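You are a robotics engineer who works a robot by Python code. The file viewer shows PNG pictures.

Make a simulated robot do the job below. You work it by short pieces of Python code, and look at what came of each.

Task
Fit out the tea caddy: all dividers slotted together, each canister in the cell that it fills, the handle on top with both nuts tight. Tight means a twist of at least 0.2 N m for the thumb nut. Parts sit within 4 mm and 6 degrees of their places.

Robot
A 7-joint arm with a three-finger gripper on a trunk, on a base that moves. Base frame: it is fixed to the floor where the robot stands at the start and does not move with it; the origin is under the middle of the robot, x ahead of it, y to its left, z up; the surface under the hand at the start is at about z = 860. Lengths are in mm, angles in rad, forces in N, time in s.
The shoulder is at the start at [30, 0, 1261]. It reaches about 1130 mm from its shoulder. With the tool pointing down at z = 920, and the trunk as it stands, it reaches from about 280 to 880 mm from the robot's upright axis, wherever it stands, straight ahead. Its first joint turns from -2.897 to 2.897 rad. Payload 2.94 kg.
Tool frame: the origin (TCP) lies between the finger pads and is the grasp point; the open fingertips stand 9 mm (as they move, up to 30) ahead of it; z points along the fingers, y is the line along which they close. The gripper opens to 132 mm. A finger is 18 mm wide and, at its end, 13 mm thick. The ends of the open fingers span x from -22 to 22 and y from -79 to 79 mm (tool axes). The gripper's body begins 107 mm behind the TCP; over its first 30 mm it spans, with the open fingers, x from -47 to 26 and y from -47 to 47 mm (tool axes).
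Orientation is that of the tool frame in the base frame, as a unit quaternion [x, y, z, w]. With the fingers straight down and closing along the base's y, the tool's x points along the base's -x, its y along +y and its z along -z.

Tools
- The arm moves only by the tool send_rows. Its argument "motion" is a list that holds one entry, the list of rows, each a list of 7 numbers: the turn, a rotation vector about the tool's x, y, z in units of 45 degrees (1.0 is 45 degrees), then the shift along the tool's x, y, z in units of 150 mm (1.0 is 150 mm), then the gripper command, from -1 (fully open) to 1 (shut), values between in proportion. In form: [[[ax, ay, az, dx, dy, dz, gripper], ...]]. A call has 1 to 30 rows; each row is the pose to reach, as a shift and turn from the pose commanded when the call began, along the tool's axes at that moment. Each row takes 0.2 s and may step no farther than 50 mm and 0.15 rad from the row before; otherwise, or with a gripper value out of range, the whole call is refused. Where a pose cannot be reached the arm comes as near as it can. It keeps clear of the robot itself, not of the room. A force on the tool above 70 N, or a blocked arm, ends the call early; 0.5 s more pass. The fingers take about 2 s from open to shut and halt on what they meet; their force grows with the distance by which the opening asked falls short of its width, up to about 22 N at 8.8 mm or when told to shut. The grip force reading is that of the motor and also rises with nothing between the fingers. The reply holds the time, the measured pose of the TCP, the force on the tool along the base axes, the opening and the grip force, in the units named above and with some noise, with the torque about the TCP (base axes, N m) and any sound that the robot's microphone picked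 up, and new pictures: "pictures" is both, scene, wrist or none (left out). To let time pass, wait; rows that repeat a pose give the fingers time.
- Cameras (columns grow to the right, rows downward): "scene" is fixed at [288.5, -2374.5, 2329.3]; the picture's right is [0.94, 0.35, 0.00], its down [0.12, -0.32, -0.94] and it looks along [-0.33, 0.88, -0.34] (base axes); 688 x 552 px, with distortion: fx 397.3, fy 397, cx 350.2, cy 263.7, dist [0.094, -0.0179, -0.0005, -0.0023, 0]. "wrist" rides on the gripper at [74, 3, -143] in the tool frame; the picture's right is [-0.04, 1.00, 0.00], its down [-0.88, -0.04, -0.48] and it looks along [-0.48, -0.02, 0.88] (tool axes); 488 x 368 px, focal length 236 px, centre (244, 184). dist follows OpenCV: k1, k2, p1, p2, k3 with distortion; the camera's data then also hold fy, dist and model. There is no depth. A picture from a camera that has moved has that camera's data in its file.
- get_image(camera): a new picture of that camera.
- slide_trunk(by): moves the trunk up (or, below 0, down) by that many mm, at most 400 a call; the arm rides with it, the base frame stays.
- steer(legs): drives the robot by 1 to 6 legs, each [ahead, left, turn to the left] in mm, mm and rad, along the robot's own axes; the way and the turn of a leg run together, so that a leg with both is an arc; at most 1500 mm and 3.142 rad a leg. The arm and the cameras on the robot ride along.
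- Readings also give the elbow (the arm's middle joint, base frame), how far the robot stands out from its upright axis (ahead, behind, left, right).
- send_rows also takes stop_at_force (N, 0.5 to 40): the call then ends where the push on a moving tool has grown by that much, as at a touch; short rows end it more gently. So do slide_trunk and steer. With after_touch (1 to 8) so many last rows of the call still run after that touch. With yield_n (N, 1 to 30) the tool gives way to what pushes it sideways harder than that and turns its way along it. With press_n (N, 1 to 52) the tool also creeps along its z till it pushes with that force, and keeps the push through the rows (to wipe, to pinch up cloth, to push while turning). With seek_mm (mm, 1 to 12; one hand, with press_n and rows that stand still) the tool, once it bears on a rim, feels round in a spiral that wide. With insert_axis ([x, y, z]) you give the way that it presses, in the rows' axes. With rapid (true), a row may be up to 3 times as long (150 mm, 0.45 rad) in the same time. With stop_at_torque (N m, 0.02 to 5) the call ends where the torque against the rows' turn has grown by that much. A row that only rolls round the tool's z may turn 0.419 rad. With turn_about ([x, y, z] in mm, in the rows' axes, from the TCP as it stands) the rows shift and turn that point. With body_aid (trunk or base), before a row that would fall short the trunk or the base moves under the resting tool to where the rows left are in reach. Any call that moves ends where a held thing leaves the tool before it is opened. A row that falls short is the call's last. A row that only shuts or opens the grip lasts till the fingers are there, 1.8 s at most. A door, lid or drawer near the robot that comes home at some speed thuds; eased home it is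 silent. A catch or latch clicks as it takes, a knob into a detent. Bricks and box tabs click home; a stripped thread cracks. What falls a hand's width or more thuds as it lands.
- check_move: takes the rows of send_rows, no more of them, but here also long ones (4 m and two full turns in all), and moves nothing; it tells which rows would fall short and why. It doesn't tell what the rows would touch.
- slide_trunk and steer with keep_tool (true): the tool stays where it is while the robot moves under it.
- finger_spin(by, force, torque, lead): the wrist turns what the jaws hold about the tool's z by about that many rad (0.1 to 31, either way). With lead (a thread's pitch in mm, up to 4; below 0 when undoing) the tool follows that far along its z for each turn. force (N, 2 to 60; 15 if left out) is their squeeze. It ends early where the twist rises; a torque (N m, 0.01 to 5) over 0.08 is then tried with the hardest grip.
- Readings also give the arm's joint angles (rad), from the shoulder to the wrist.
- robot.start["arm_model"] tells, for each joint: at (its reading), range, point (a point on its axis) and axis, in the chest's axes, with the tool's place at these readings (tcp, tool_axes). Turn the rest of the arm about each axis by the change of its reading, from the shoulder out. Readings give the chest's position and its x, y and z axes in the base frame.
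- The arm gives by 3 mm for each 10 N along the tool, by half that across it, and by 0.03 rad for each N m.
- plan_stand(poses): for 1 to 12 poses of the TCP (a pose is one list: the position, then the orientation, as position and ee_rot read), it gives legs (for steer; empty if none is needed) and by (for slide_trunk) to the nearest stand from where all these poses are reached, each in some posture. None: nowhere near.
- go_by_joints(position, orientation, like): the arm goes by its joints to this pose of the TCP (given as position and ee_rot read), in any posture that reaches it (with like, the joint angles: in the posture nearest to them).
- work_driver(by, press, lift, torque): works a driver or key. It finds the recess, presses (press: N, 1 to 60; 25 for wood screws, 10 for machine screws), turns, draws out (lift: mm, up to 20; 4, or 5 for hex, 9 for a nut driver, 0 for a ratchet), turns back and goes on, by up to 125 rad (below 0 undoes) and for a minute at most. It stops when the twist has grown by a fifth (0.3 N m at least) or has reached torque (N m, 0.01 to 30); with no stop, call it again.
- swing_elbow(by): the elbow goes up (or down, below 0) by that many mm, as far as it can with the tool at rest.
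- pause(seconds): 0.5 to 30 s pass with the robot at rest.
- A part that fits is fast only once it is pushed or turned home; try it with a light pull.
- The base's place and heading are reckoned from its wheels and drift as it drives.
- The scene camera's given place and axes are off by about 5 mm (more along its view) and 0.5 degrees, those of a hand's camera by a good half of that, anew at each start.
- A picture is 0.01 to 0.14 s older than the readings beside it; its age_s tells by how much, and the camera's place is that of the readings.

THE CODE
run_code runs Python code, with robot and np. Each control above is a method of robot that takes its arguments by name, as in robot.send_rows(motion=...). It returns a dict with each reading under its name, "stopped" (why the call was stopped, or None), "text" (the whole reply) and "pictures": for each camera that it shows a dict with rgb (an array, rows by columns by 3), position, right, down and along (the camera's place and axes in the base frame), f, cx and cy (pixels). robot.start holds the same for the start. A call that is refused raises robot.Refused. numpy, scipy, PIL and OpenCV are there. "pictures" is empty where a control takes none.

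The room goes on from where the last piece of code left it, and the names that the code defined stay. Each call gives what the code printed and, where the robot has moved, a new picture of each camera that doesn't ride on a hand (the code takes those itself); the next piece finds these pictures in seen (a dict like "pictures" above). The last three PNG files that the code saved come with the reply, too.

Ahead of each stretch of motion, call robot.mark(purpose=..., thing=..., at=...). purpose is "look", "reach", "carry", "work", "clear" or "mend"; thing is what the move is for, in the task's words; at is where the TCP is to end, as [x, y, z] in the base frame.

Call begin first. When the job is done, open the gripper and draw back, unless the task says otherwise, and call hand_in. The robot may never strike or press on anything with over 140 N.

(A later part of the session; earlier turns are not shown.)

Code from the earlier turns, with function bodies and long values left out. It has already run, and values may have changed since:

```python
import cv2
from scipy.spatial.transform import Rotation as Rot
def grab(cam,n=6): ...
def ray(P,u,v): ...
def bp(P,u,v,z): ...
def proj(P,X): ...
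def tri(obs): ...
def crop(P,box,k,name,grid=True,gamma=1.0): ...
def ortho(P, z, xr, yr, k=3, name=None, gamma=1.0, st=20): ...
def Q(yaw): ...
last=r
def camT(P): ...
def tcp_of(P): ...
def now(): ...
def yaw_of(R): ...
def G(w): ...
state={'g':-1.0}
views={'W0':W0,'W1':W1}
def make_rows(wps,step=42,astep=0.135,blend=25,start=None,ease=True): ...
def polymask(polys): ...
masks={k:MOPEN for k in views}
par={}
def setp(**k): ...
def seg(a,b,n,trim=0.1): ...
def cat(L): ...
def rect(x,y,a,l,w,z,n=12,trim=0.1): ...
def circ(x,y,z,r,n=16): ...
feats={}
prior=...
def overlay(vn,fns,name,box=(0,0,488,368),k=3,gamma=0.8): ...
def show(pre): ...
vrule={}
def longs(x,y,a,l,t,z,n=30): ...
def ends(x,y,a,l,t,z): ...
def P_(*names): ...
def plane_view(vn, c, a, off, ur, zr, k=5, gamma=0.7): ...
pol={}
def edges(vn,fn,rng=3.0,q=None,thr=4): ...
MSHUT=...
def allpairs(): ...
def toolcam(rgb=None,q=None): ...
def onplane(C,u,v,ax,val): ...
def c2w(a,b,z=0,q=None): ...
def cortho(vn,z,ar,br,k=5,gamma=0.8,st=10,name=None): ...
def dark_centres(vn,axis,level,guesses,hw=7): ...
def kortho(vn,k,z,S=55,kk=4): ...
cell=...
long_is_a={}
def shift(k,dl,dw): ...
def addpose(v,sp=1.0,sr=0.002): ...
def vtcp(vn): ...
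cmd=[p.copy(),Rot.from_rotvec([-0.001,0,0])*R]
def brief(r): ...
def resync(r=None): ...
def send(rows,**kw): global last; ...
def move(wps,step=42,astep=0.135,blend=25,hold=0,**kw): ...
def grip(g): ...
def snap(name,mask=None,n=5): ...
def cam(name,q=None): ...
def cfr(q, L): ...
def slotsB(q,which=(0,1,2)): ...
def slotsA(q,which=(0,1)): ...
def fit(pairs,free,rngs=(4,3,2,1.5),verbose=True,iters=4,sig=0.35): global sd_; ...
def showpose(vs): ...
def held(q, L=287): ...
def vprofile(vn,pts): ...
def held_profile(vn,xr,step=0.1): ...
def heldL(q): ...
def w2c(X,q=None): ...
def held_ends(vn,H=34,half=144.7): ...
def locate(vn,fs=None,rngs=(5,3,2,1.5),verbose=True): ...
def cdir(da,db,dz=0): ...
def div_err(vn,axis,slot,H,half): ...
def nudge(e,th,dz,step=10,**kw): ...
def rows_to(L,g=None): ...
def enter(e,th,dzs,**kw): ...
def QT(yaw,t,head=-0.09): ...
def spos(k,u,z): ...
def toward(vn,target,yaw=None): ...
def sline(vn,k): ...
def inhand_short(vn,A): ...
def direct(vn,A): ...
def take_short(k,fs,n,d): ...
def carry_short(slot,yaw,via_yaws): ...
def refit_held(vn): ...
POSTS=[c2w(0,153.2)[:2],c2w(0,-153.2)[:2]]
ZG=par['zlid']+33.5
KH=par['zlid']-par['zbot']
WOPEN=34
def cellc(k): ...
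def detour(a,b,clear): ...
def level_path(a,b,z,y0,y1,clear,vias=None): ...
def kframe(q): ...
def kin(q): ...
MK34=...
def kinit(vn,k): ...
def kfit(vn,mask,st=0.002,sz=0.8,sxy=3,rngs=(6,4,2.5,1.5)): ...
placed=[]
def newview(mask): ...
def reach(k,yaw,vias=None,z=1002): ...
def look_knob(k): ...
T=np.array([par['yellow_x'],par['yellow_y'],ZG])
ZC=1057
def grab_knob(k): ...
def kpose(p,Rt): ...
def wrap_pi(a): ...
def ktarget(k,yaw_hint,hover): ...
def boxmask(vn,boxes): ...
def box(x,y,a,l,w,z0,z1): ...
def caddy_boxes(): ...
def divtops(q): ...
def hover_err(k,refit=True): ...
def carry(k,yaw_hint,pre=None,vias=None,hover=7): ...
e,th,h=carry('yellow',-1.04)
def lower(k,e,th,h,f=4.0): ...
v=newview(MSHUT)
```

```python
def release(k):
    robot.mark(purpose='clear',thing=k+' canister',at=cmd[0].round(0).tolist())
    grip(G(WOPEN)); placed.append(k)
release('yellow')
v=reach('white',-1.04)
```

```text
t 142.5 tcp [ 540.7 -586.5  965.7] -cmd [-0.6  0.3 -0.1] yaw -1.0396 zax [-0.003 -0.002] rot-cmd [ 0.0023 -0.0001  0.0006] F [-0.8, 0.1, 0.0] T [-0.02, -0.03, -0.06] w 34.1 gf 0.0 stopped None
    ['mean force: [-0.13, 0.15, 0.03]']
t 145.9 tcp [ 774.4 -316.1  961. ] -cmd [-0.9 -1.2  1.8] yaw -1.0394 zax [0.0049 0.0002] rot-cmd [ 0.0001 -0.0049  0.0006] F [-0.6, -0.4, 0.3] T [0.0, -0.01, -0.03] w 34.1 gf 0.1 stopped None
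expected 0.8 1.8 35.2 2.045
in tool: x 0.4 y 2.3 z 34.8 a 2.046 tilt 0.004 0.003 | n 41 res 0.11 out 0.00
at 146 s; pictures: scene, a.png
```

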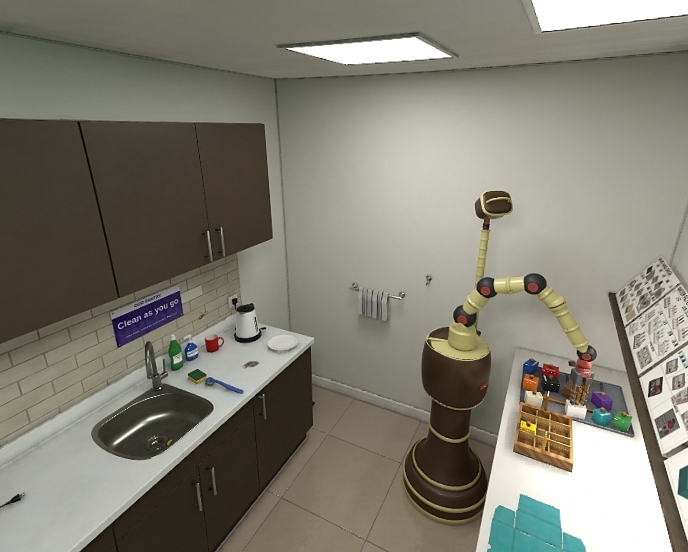

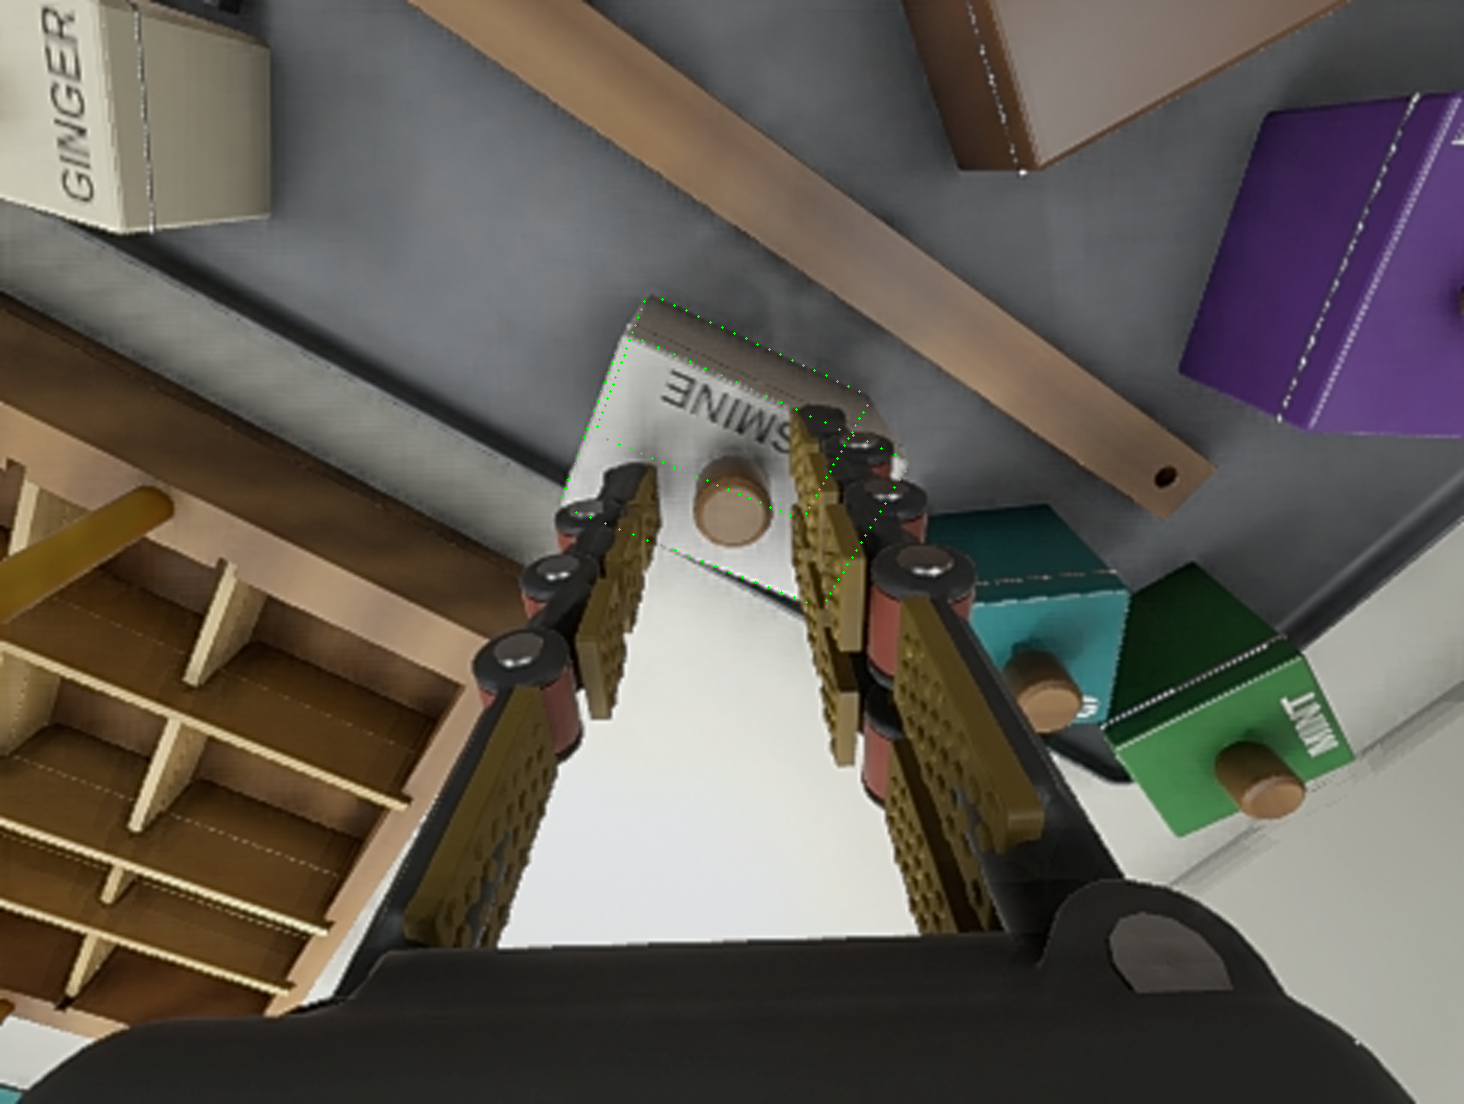

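```python
v=grab_knob('white')
if 17<last['opening']<22:
    e,th,h=carry('white',0.37)
```

```text
t 146.9 tcp [ 773.9 -316.8  961.5] -cmd [-1.4 -1.9  2.3] yaw -1.0414 zax [ 0.003  -0.0013] rot-cmd [-0.0013 -0.003  -0.0014] F [1.2, 0.3, 1.9] T [0.0, 0.01, 0.02] w 18.9 gf 21.9 stopped None
    ['mean force: [0.31, 0.36, 1.16]']
in tool: x 0.8 y 0.5 z 34.9 a 2.053 tilt 0.003 0.005 | n 43 res 0.07 out 0.00
Traceback (most recent call last):
  File "code80", line 2, in <module>
    if 17<last['opening']<22:
          ~~~~^^^^^^^^^^^
KeyError: 'opening'
at 147 s; pictures: scene, b.png
```

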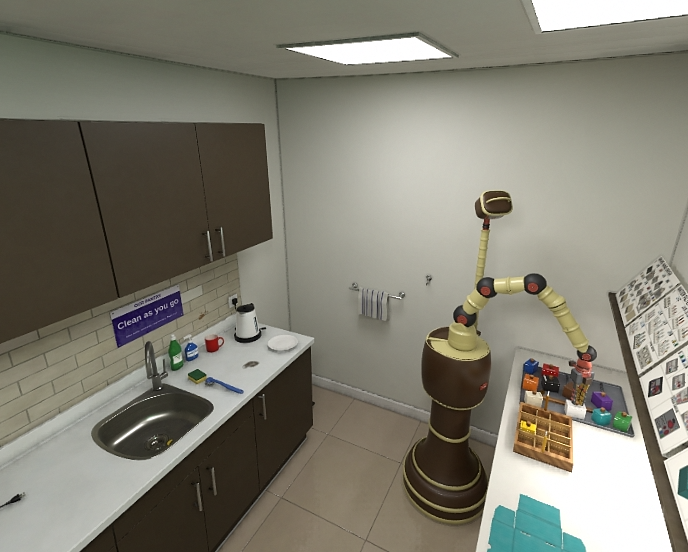

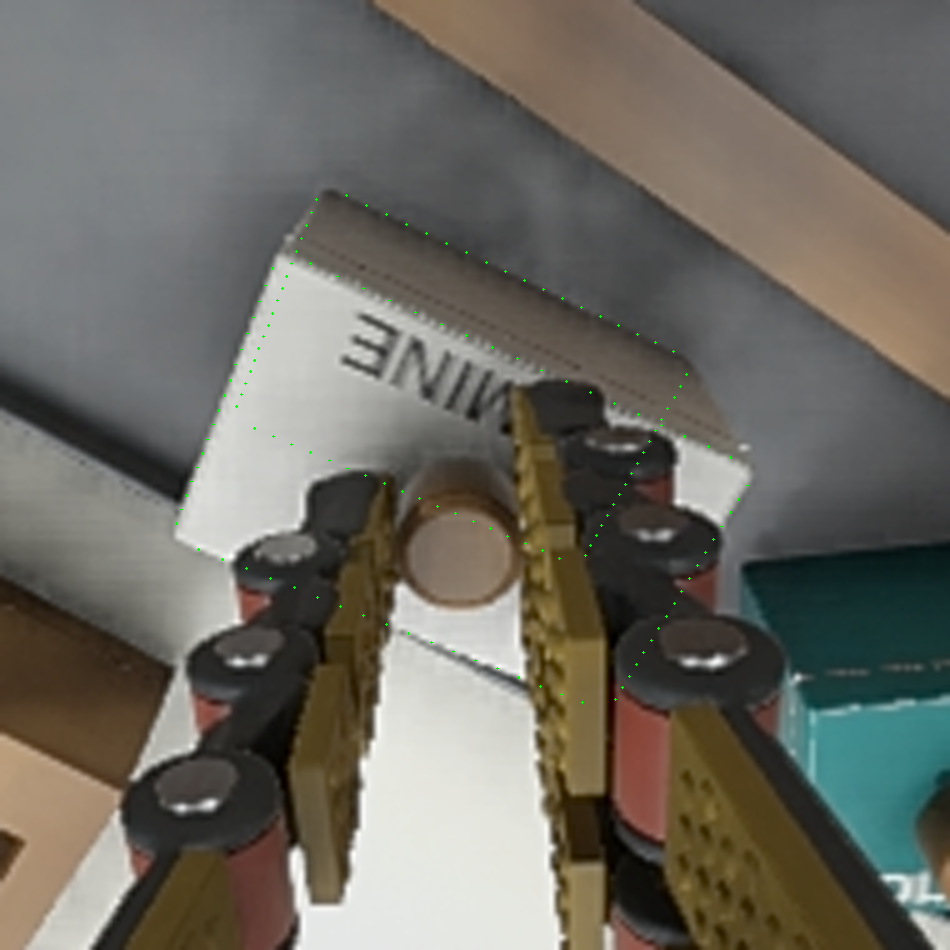

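```python
print([k for k in last.keys()])
e,th,h=carry('white',0.37)
```

```text
['stopped', 'text', 'clock', 'position', 'ee_rot', 'ft_force', 'mean force', 'ft_torque', 'gripper_width', 'grasp_force', 'joint angles', 'elbow', "joints allow a turn about the tool's z of", 'trunk travel left (down, up)', 'robot x, y, heading', 'stands out', 'chest position', 'chest axes', 'pictures']
t 150.2 tcp [ 611.3 -523.8 1019.1] -cmd [-1.  0.  1.] yaw 0.3778 zax [0.0078 0.0016] rot-cmd [ 0.0016 -0.0078 -0.0017] F [-0.5, 0.2, -1.6] T [-0.02, -0.01, 0.0] w 18.9 gf 22.1 stopped None
in tool: x 1.6 y 0.9 z 35.4 a 2.125 tilt 0.006 0.003 | n 44 res 0.17 out 0.14
n 166 median abs res px 0.095 frac>0.7 0.01
W58 [ 0.4 -0.7 -0.1] [-0.0005 -0.0004 -0.0003]
white need da,db [1.08 0.67] dyaw 0.074 bottom over rim 10.8 lean [ 0.007 -0.005]
at 150 s; pictures: scene, a.png
```

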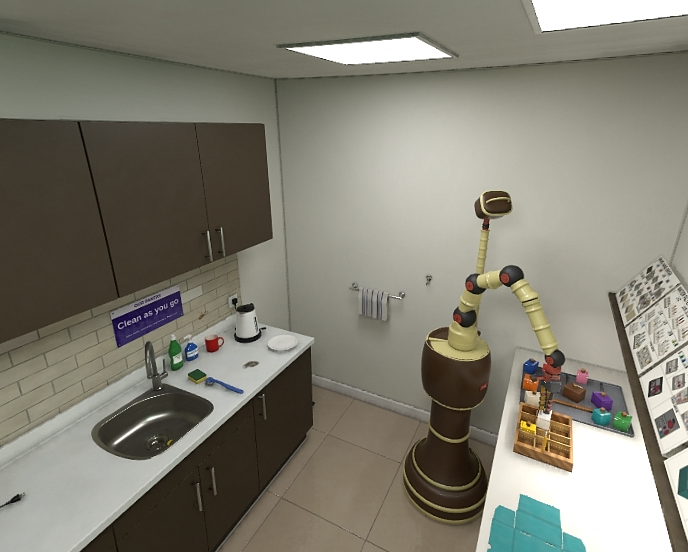

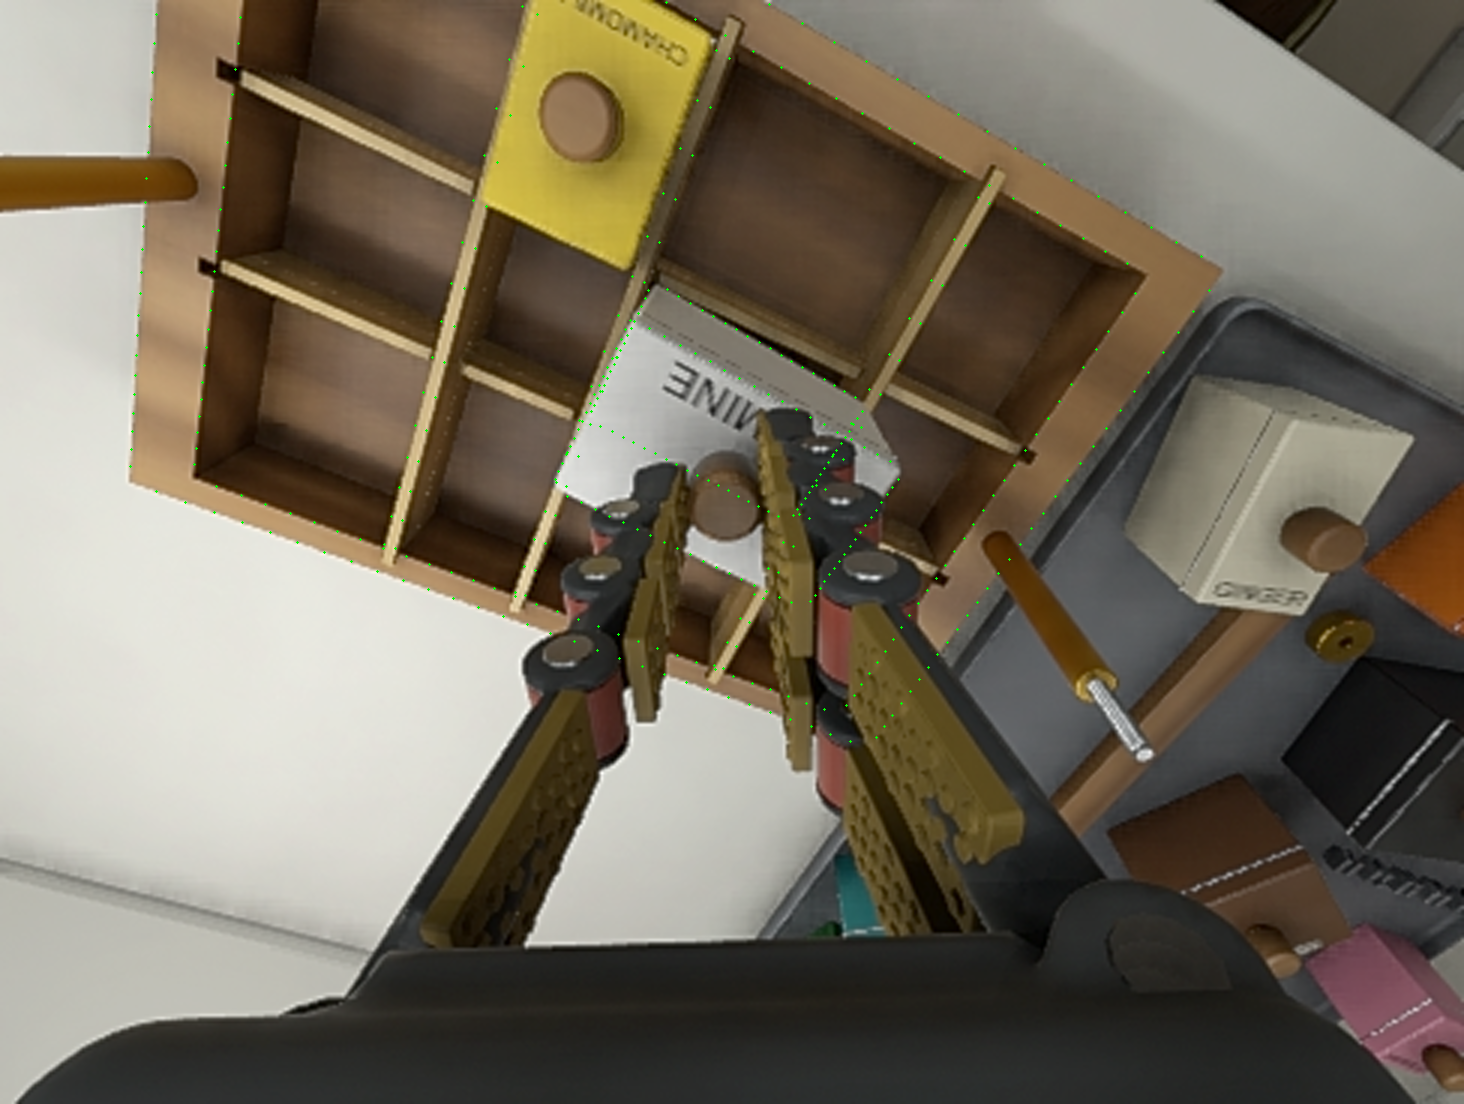

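```python
e,th,h=hover_err('white'); v='W%d'%(state['n']-1); overlay('T:'+v,['kT','kB'],'b.png',(150,60,340,250),5)
```

```text
in tool: x 1.5 y 1.1 z 35.6 a 2.129 tilt 0.007 0.003 | n 44 res 0.13 out 0.09
n 166 median abs res px 0.097 frac>0.7 0.01
W59 [ 0.4 -0.7 -0.1] [-0.0005 -0.0003 -0.0003]
white need da,db [1.03 0.56] dyaw 0.079 bottom over rim 10.6 lean [ 0.008 -0.007]
at 150 s; pictures: a.png, b.png
```

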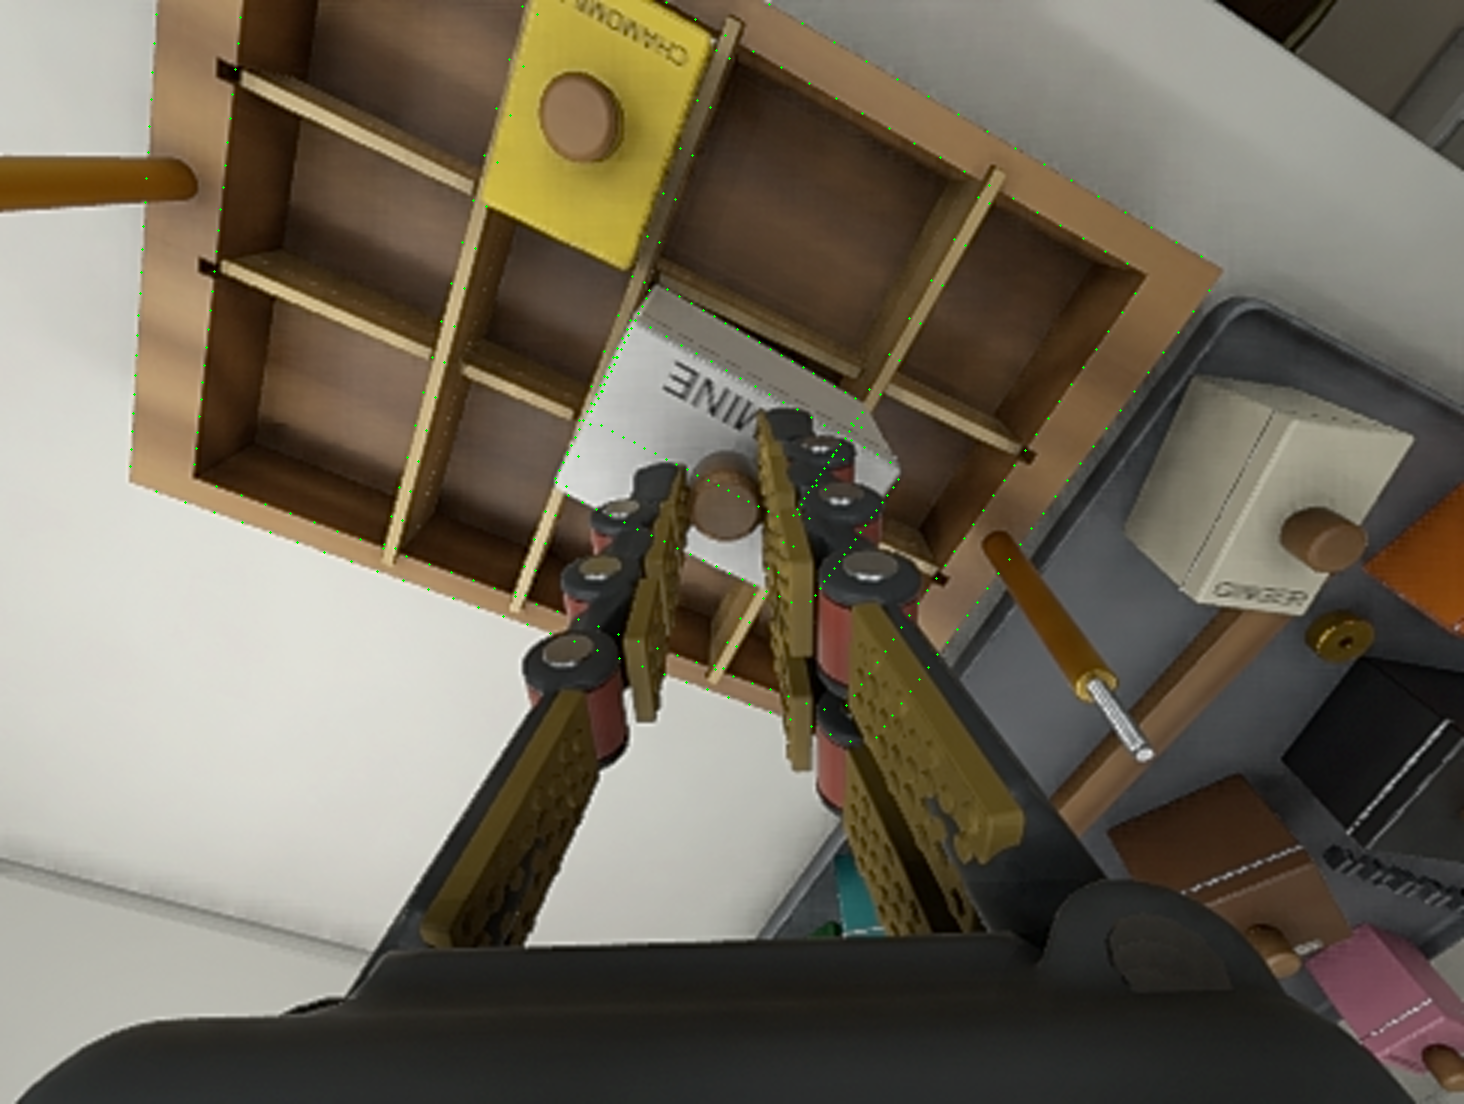

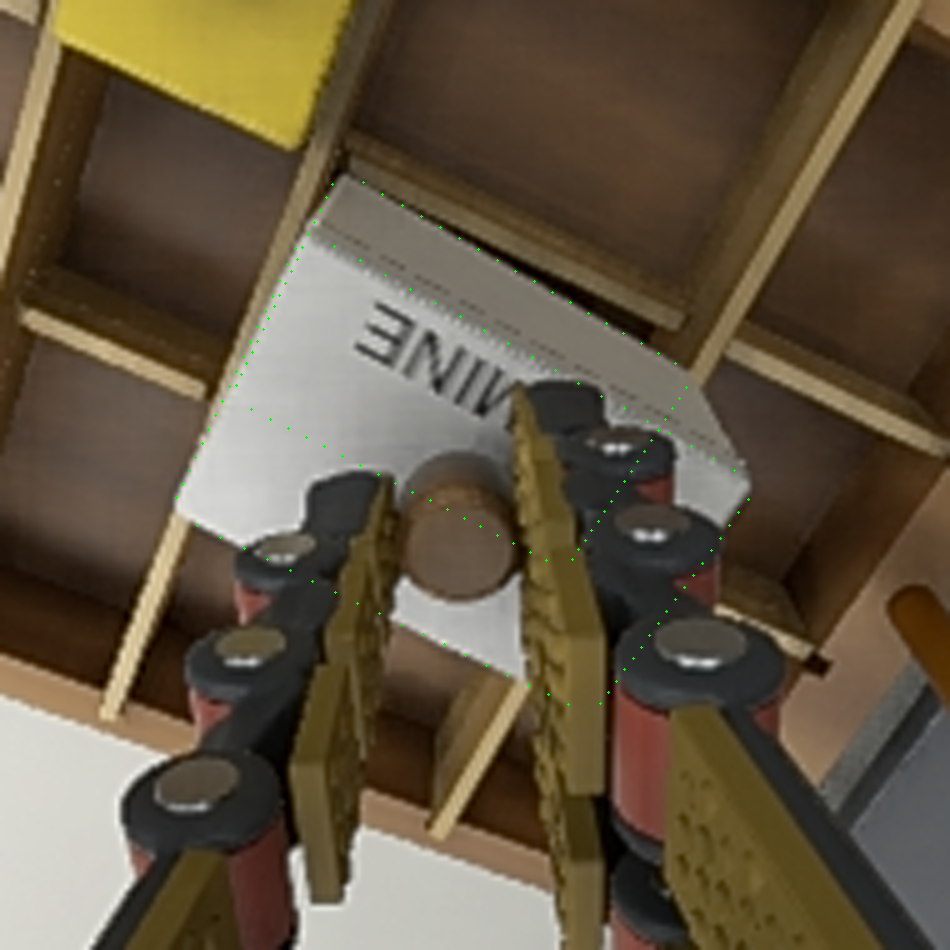

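```python
def finish(k,e,th,h):
    left=lower(k,e*0.9,th*0.97,h); state['yaw']+=th*0.97
    if abs(left)<2.5: release(k); return True
    v=newview(MSHUT); crop(views[v],(0,0,488,368),2,'a.png'); return False
if finish('white',e,th,h): v=reach('cream',0.45)
```

```text
t 153.2 tcp [ 613.1 -523.9  972.1] -cmd [-0.2 -0.5  4.9] yaw 0.4514 zax [0.0045 0.003 ] rot-cmd [ 0.003  -0.0045 -0.0044] F [-0.1, 0.3, -1.4] T [-0.03, -0.05, 0.02] w 18.9 gf 22.2 stopped stopped in row 6: the force on the tool changed by as much as was asked; the commanded pose now lies on the row's line, as far along as the tool got
    ["stopped in row 6: the force on the tool changed by as much as was asked; the commanded pose now lies on the row's line, as far along as the tool got"]
left to floor 3.2 stopped in row 6: the force on the tool changed by as much as was asked; the commanded pose now lies on the row's line, as far along as the tool got
at 153 s; pictures: scene, a.png
```

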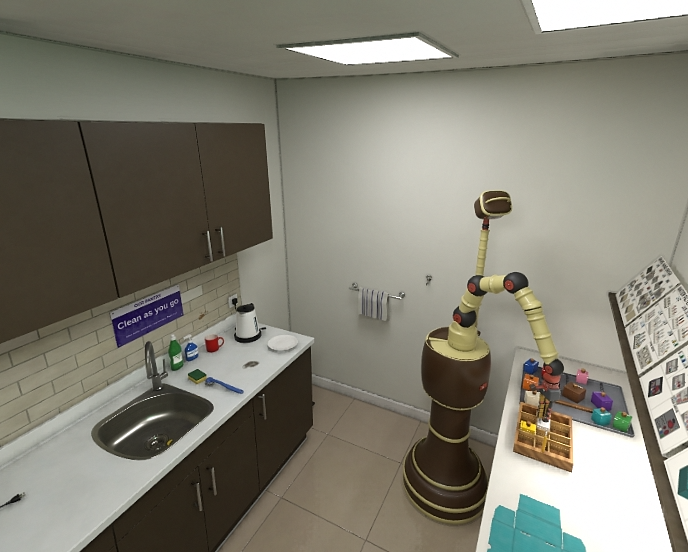

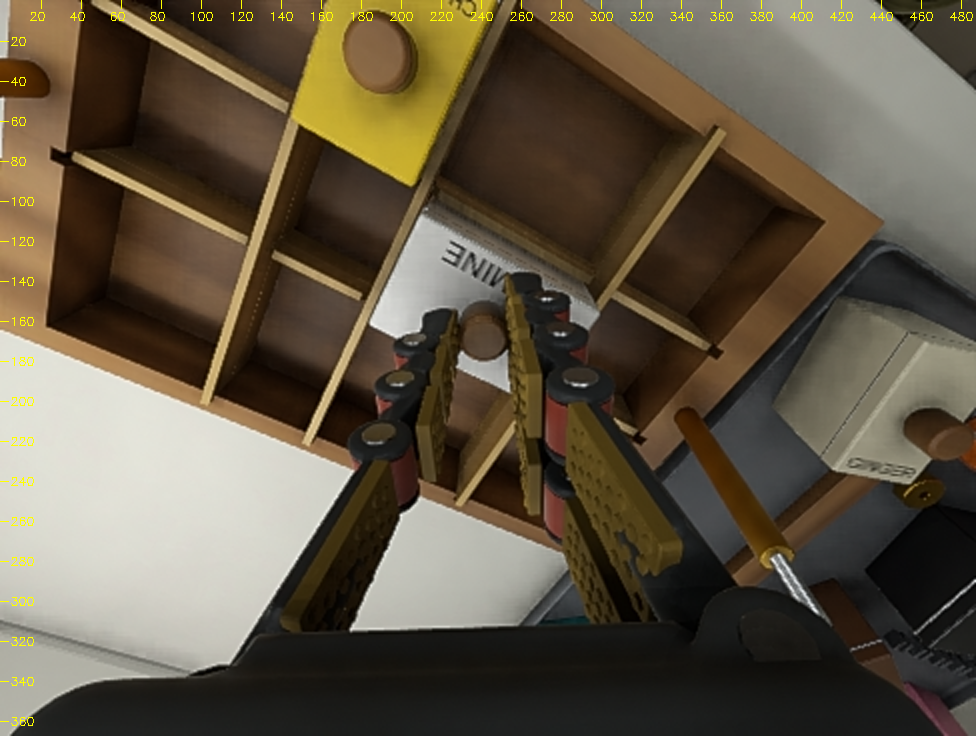

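```python
def lower(k,e,th,h,f=7.0):
    D=h+39.3; zr=np.mean([now()[0][2] for i in range(3)])
    dz=[min(1.5,max(h-7,0)),max(h-5.5,2)]+list(np.linspace(h+3,D-0.5,4))
    r=enter(e,th,dz,stop_at_force=f)
    left=D-(zr-np.mean([now()[0][2] for i in range(3)]))
    print('left to floor %.1f'%left, r['stopped'])
    return left
enter((0,0),0,[3.2])
release('white')
v=reach('cream',0.45)
```

```text
t 153.5 tcp [ 613.  -523.8  972.1] -cmd [-0.1  0.1  3.2] yaw 0.4514 zax [0.0056 0.0026] rot-cmd [-0.0003 -0.0011  0.    ] F [-1.2, -0.3, 6.0] T [0.02, 0.06, -0.02] w 18.9 gf 21.8 stopped None
t 154.7 tcp [ 613.1 -523.9  971.3] -cmd [ 0.  -0.1  2.4] yaw 0.4509 zax [0.0021 0.0037] rot-cmd [ 0.0007  0.0025 -0.0004] F [0.3, -0.1, -0.8] T [0.0, 0.02, 0.04] w 33.7 gf 0.1 stopped None
    ['mean force: [0.0, -0.37, 0.19]']
t 156.8 tcp [ 580.4 -309.3  956. ] -cmd [-0.9  0.2 -3.1] yaw 0.4506 zax [ 0.0011 -0.0043] rot-cmd [-0.0043 -0.0011  0.0006] F [-0.1, -0.9, -0.7] T [0.01, -0.04, 0.0] w 33.7 gf 0.0 stopped None
expected -0.4 0.4 30.8 -2.881
in tool: x -0.3 y 0.1 z 30.2 a -2.876 tilt -0.004 -0.001 | n 42 res 0.10 out 0.00
at 157 s; pictures: scene, a.png
```

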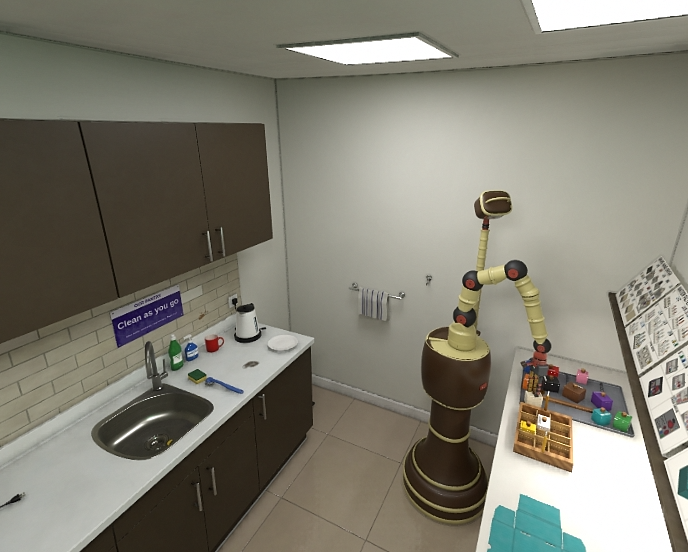

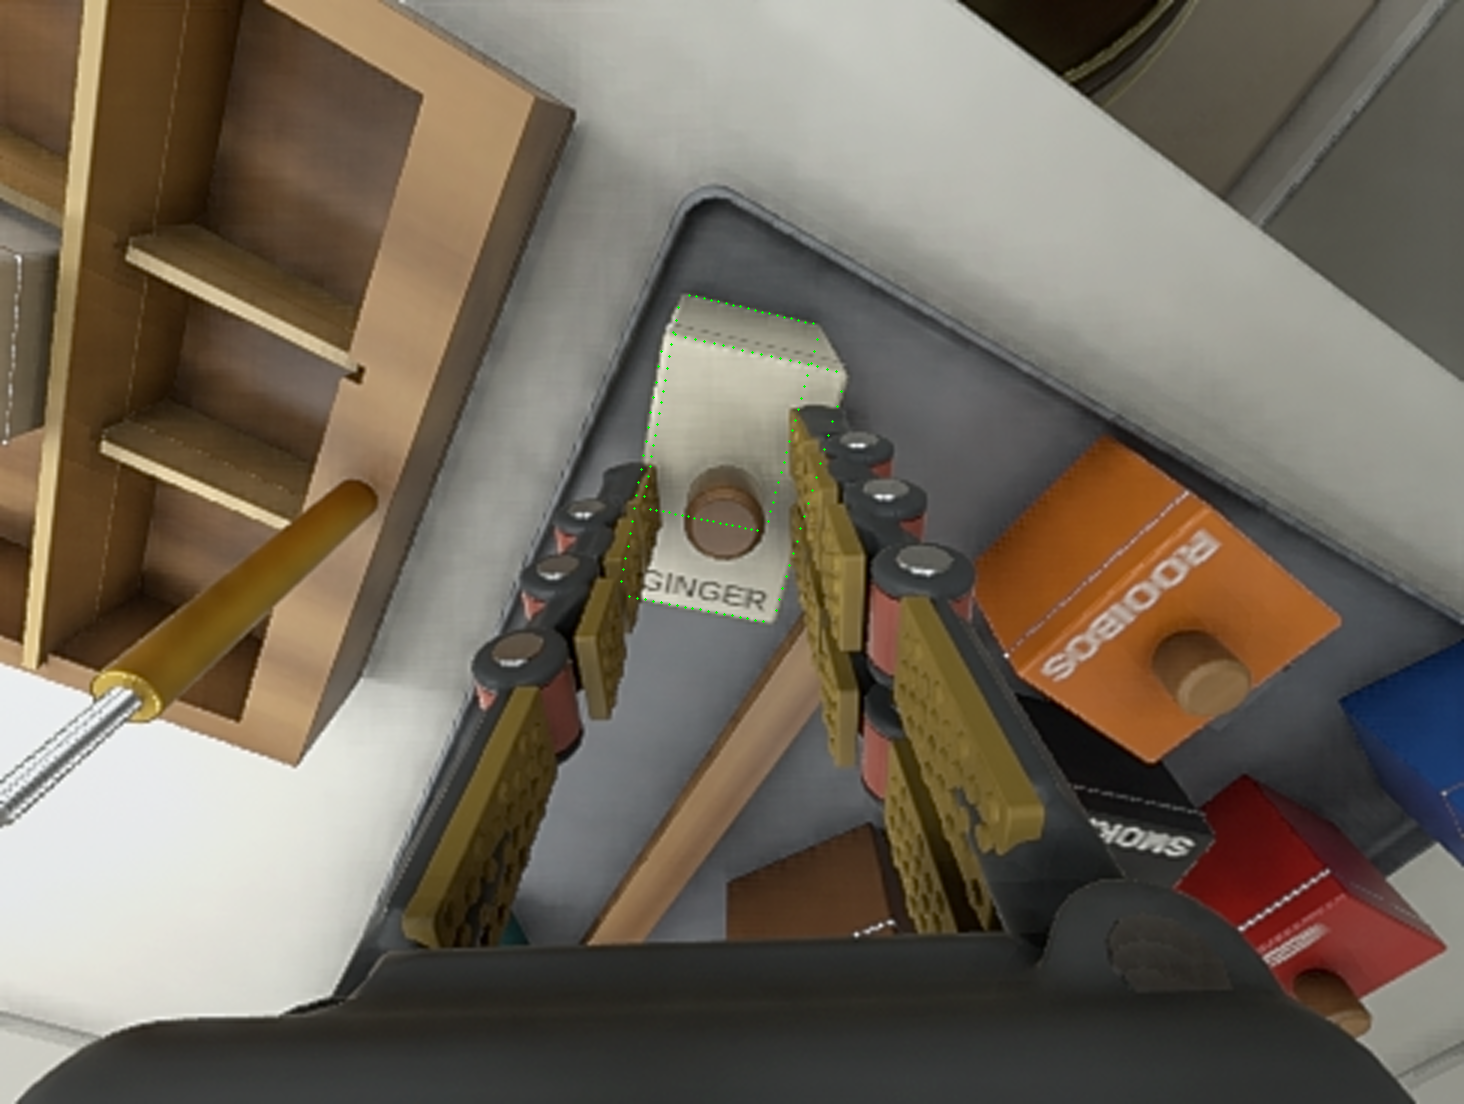

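```python
v=grab_knob('cream')
if 17<last['gripper_width']<22:
    e,th,h=carry('cream',0.16)
```

```text
shift [ 0.   0.  -2.8]
t 158.5 tcp [ 580.6 -309.2  959.2] -cmd [-0.7  0.3 -2.7] yaw 0.4535 zax [ 0.0012 -0.0024] rot-cmd [-0.0024 -0.0012  0.0035] F [-0.2, 0.0, 0.2] T [0.03, 0.01, 0.01] w 20.0 gf 21.8 stopped None
    ['mean force: [-0.19, 0.11, 0.05]']
in tool: x -0.5 y 0.1 z 33.2 a -2.875 tilt -0.004 -0.003 | n 36 res 0.11 out 0.00
t 161.4 tcp [ 671.5 -601.4 1016.9] -cmd [-2.5  0.8  0.5] yaw 0.1703 zax [ 0.0022 -0.003 ] rot-cmd [-0.003  -0.0022  0.0069] F [0.1, 0.4, -0.9] T [-0.02, 0.01, -0.03] w 20.0 gf 21.7 stopped None
in tool: x -0.4 y 0.2 z 33.3 a -2.877 tilt -0.004 -0.003 | n 36 res 0.13 out 0.00
n 131 median abs res px 0.106 frac>0.7 0.01
W63 [ 0.6 -0.4 -0. ] [-0.0001 -0.0004 -0.0016]
cream need da,db [ 2.46 -0.16] dyaw -0.007 bottom over rim 11.3 lean [0.005 0.001]
at 161 s; pictures: scene, b.png, a.png
```

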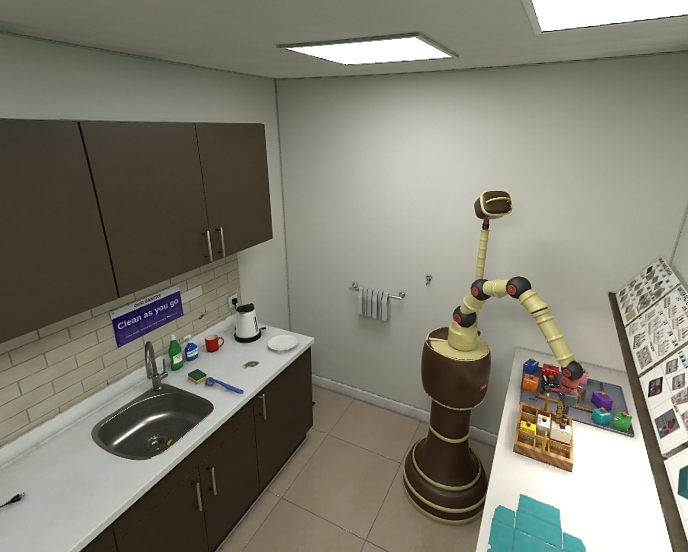

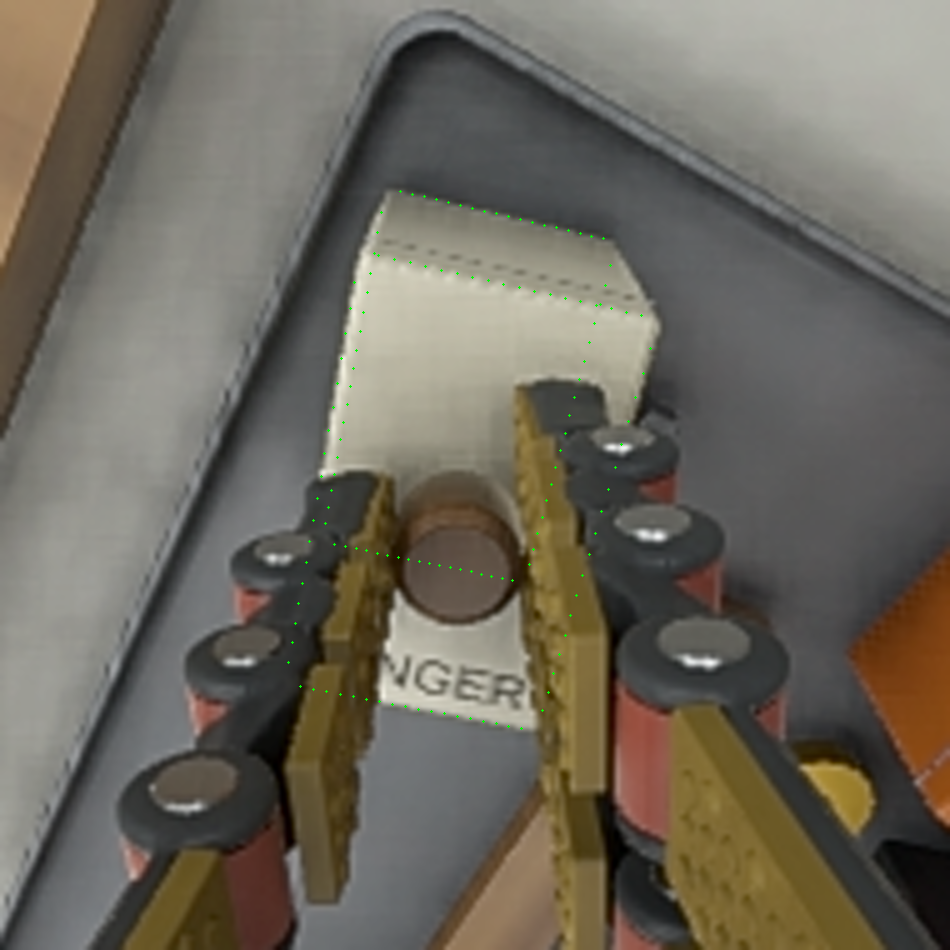

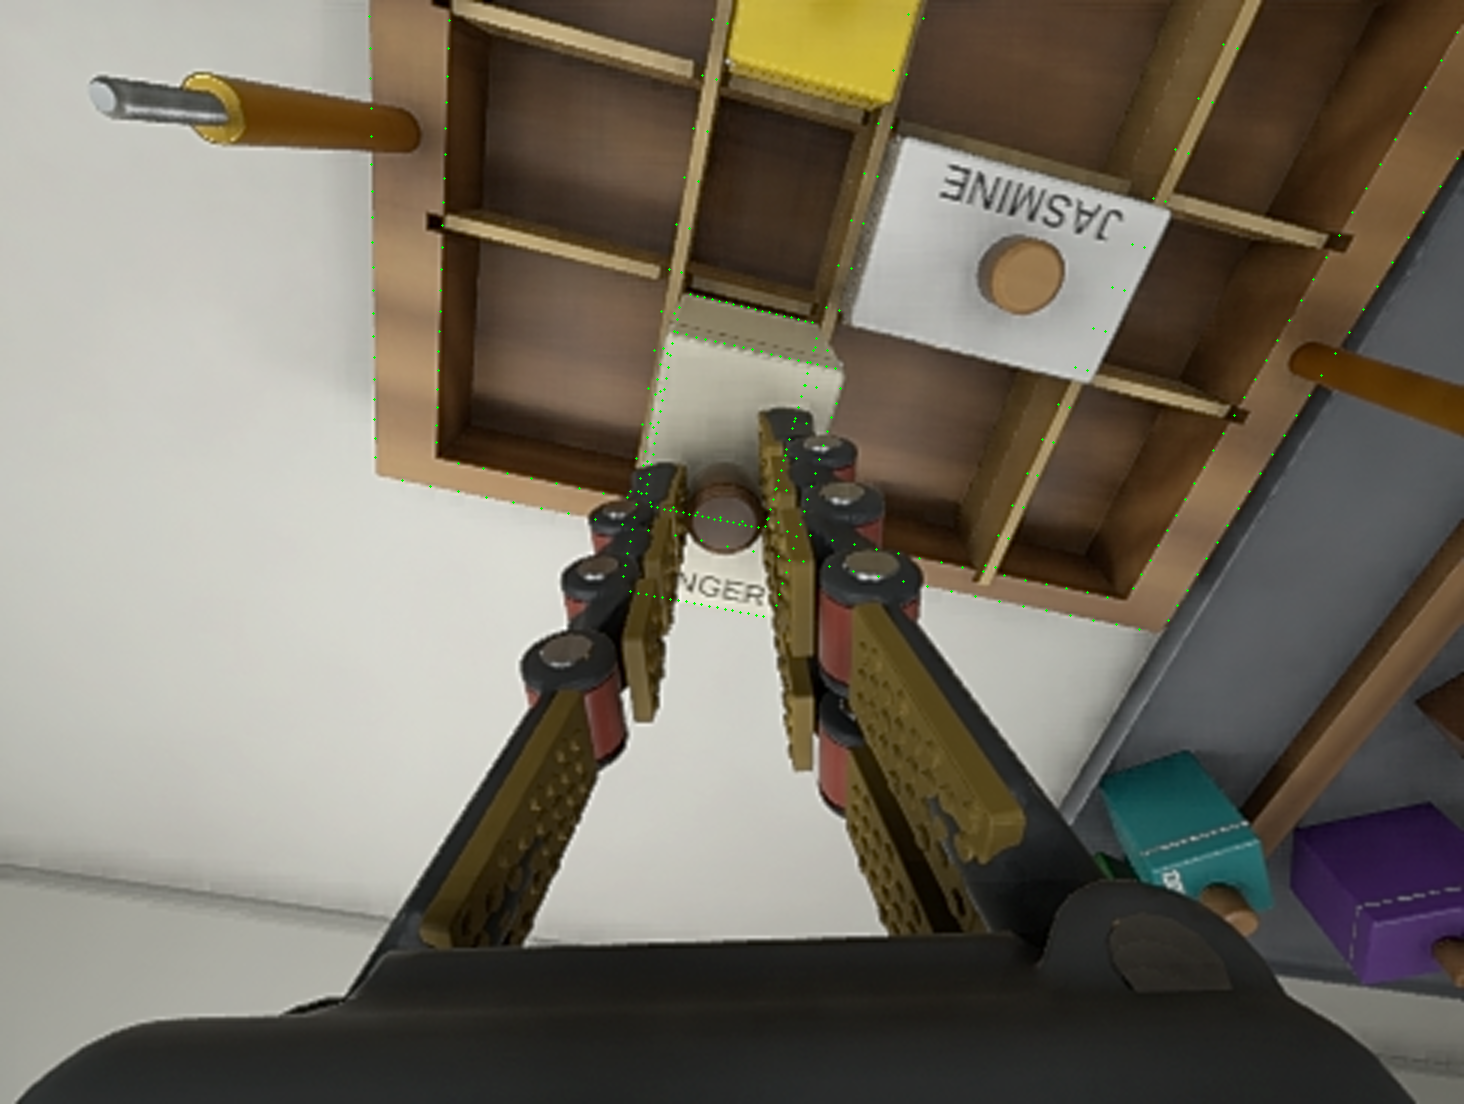

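```python
def lidfit(k,vs,mask=None,show_=True):
    c=c2w(*cellc(k)); ang=par['c_a']+(0 if long_is_a[k] else np.pi/2)
    setp(**{'P_x':c[0],'P_y':c[1],'P_a':ang,'P_z':par['c_z']-39.3+KH})
    for n in('P_x','P_y','P_a','P_z'): prior.pop(n,None)
    feats['PL']=lambda q: rect(q['P_x'],q['P_y'],q['P_a'],q[k+'_l']+q['gap'],q[k+'_w']+q['gap'],q['P_z'])
    feats['PK']=lambda q: circ(q['P_x'],q['P_y'],q['P_z']+q['kh'],q['rknob'],24)
    if 'kT' in vrule: pass
    old={v:masks.get(v) for v in vs}
    for v in vs: masks[v]=MK34|MSHUT if mask is None else mask
    R=fit([(v,f) for v in vs for f in('PL',)],['P_x','P_y','P_a','P_z'],rngs=(3,2,1.5),verbose=False); a=np.concatenate(list(R.values()))
    for v in vs: masks[v]=old[v]
    w=w2c(np.array([par['P_x'],par['P_y'],par['P_z']]))[0]
    print(k,'off cell',(w[:2]-cellc(k)).round(1),'ang %.3f'%(par['P_a']-ang),'lid z %.1f (sd %.1f) expected %.1f'%(par['P_z'],sd_['P_z'],par['c_z']-39.3+KH),'n',len(a),'res %.2f'%np.median(abs(a)))
lidfit('white',['W63']); overlay('W63',['PL','PK'],'a.png',(260,20,420,150),6)
lidfit('yellow',['W59','W63']); overlay('W59',['PL','PK'],'b.png',(140,0,270,110),6)
```

```text
white off cell [ 1.5 -0.7] ang -0.002 lid z 934.0 (sd 0.3) expected 933.2 n 48 res 0.18
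yellow off cell [2.4 0.8] ang 0.002 lid z 933.8 (sd 0.3) expected 933.2 n 54 res 0.16
at 161 s; pictures: a.png, b.png
```

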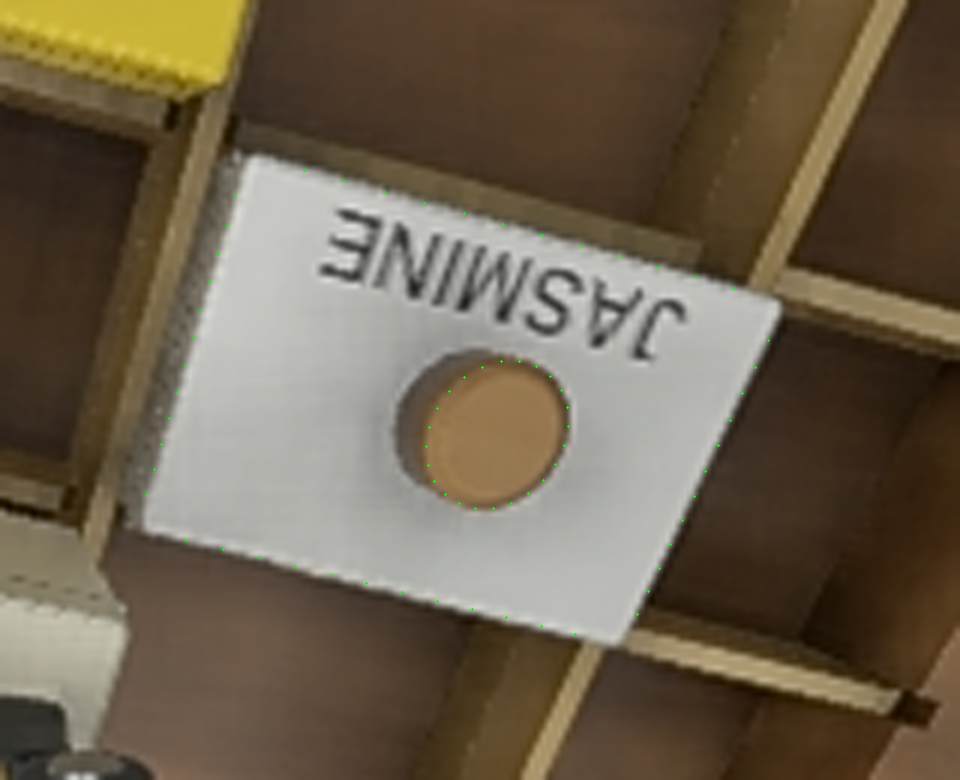

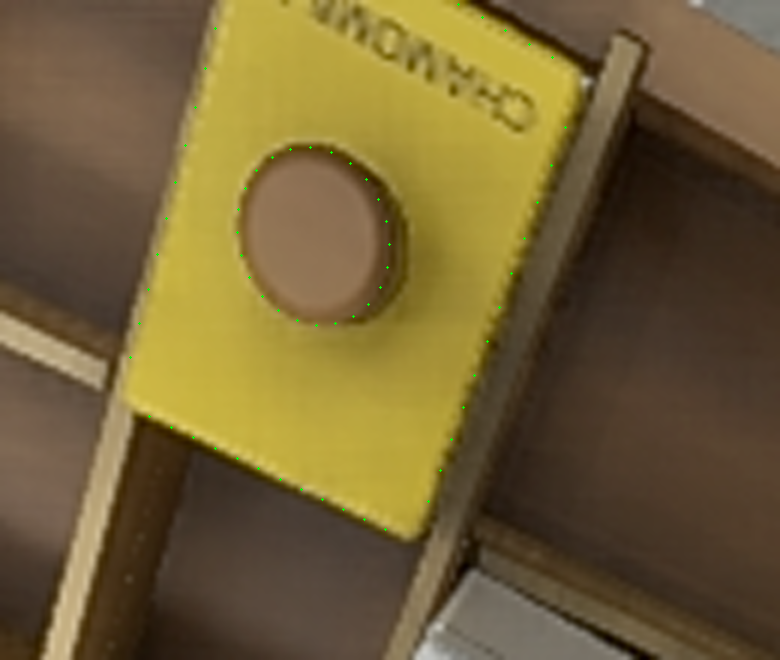

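```python
def lagcorr(e,th):
    v='W%d'%(state['n']-1); p,Rt=vtcp(v)
    d=cmd[0]-p; ca=par['c_a']; dab=np.array([d[0]*np.cos(ca)+d[1]*np.sin(ca),-d[0]*np.sin(ca)+d[1]*np.cos(ca)])
    dth=(cmd[1]*Rt.inv()).as_rotvec()[2]
    print('lag',dab.round(1),'%.3f'%dth); return e-0.5*dab, th-0.5*dth
def lower(k,e,th,h,f=7.0):
    D=h+38.6; zr=np.mean([now()[0][2] for i in range(3)])
    dz=[min(1.5,max(h-7,0)),max(h-5.5,2)]+list(np.linspace(h+3,D-0.7,4))
    r=enter(e,th,dz,stop_at_force=f)
    left=D-(zr-np.mean([now()[0][2] for i in range(3)]))
    print('left to floor %.1f'%left, r['stopped'])
    return left
def finish(k,e,th,h):
    e,th=lagcorr(e,th)
    left=lower(k,e,th,h); state['yaw']+=th
    if -2.5<left<3.0: release(k); return True
    v=newview(MSHUT); crop(views[v],(0,0,488,368),2,'a.png'); return False
if finish('cream',e,th,h): v=reach('orange',0.16)
```

```text
lag [ 2.6 -0.3] -0.005
t 164.4 tcp [ 674.8 -603.2  966.7] -cmd [-0.3 -0.9 -0.5] yaw 0.1684 zax [ 0.0014 -0.0002] rot-cmd [-0.0002 -0.0014  0.0091] F [-0.3, 0.3, 1.3] T [0.04, 0.06, -0.02] w 20.0 gf 21.8 stopped stopped in row 6: the force on the tool changed by as much as was asked; the commanded pose now lies on the row's line, as far along as the tool got
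    ["stopped in row 6: the force on the tool changed by as much as was asked; the commanded pose now lies on the row's line, as far along as the tool got"]
left to floor -0.0 stopped in row 6: the force on the tool changed by as much as was asked; the commanded pose now lies on the row's line, as far along as the tool got
t 165.9 tcp [ 676.1 -602.9  967.3] -cmd [1.3 0.3 0.6] yaw 0.1666 zax [ 0.0013 -0.0005] rot-cmd [-0.0003  0.0001 -0.0019] F [0.2, -0.2, 0.9] T [0.04, -0.01, -0.02] w 33.7 gf 0.1 stopped None
    ['mean force: [-0.4, 0.05, 0.02]']
t 169.1 tcp [ 577.6 -163.7  959. ] -cmd [ 2.8  2.5 -0.1] yaw 0.1609 zax [-0.0025 -0.002 ] rot-cmd [-0.002   0.0025  0.0009] F [0.3, 0.0, -0.1] T [0.04, -0.02, -0.01] w 33.7 gf 0.0 stopped None
expected 2.9 -1.8 32.9 -2.770
in tool: x 4.3 y -1.9 z 32.7 a -2.762 tilt -0.002 -0.003 | n 40 res 0.07 out 0.00
at 169 s; pictures: scene, a.png
```

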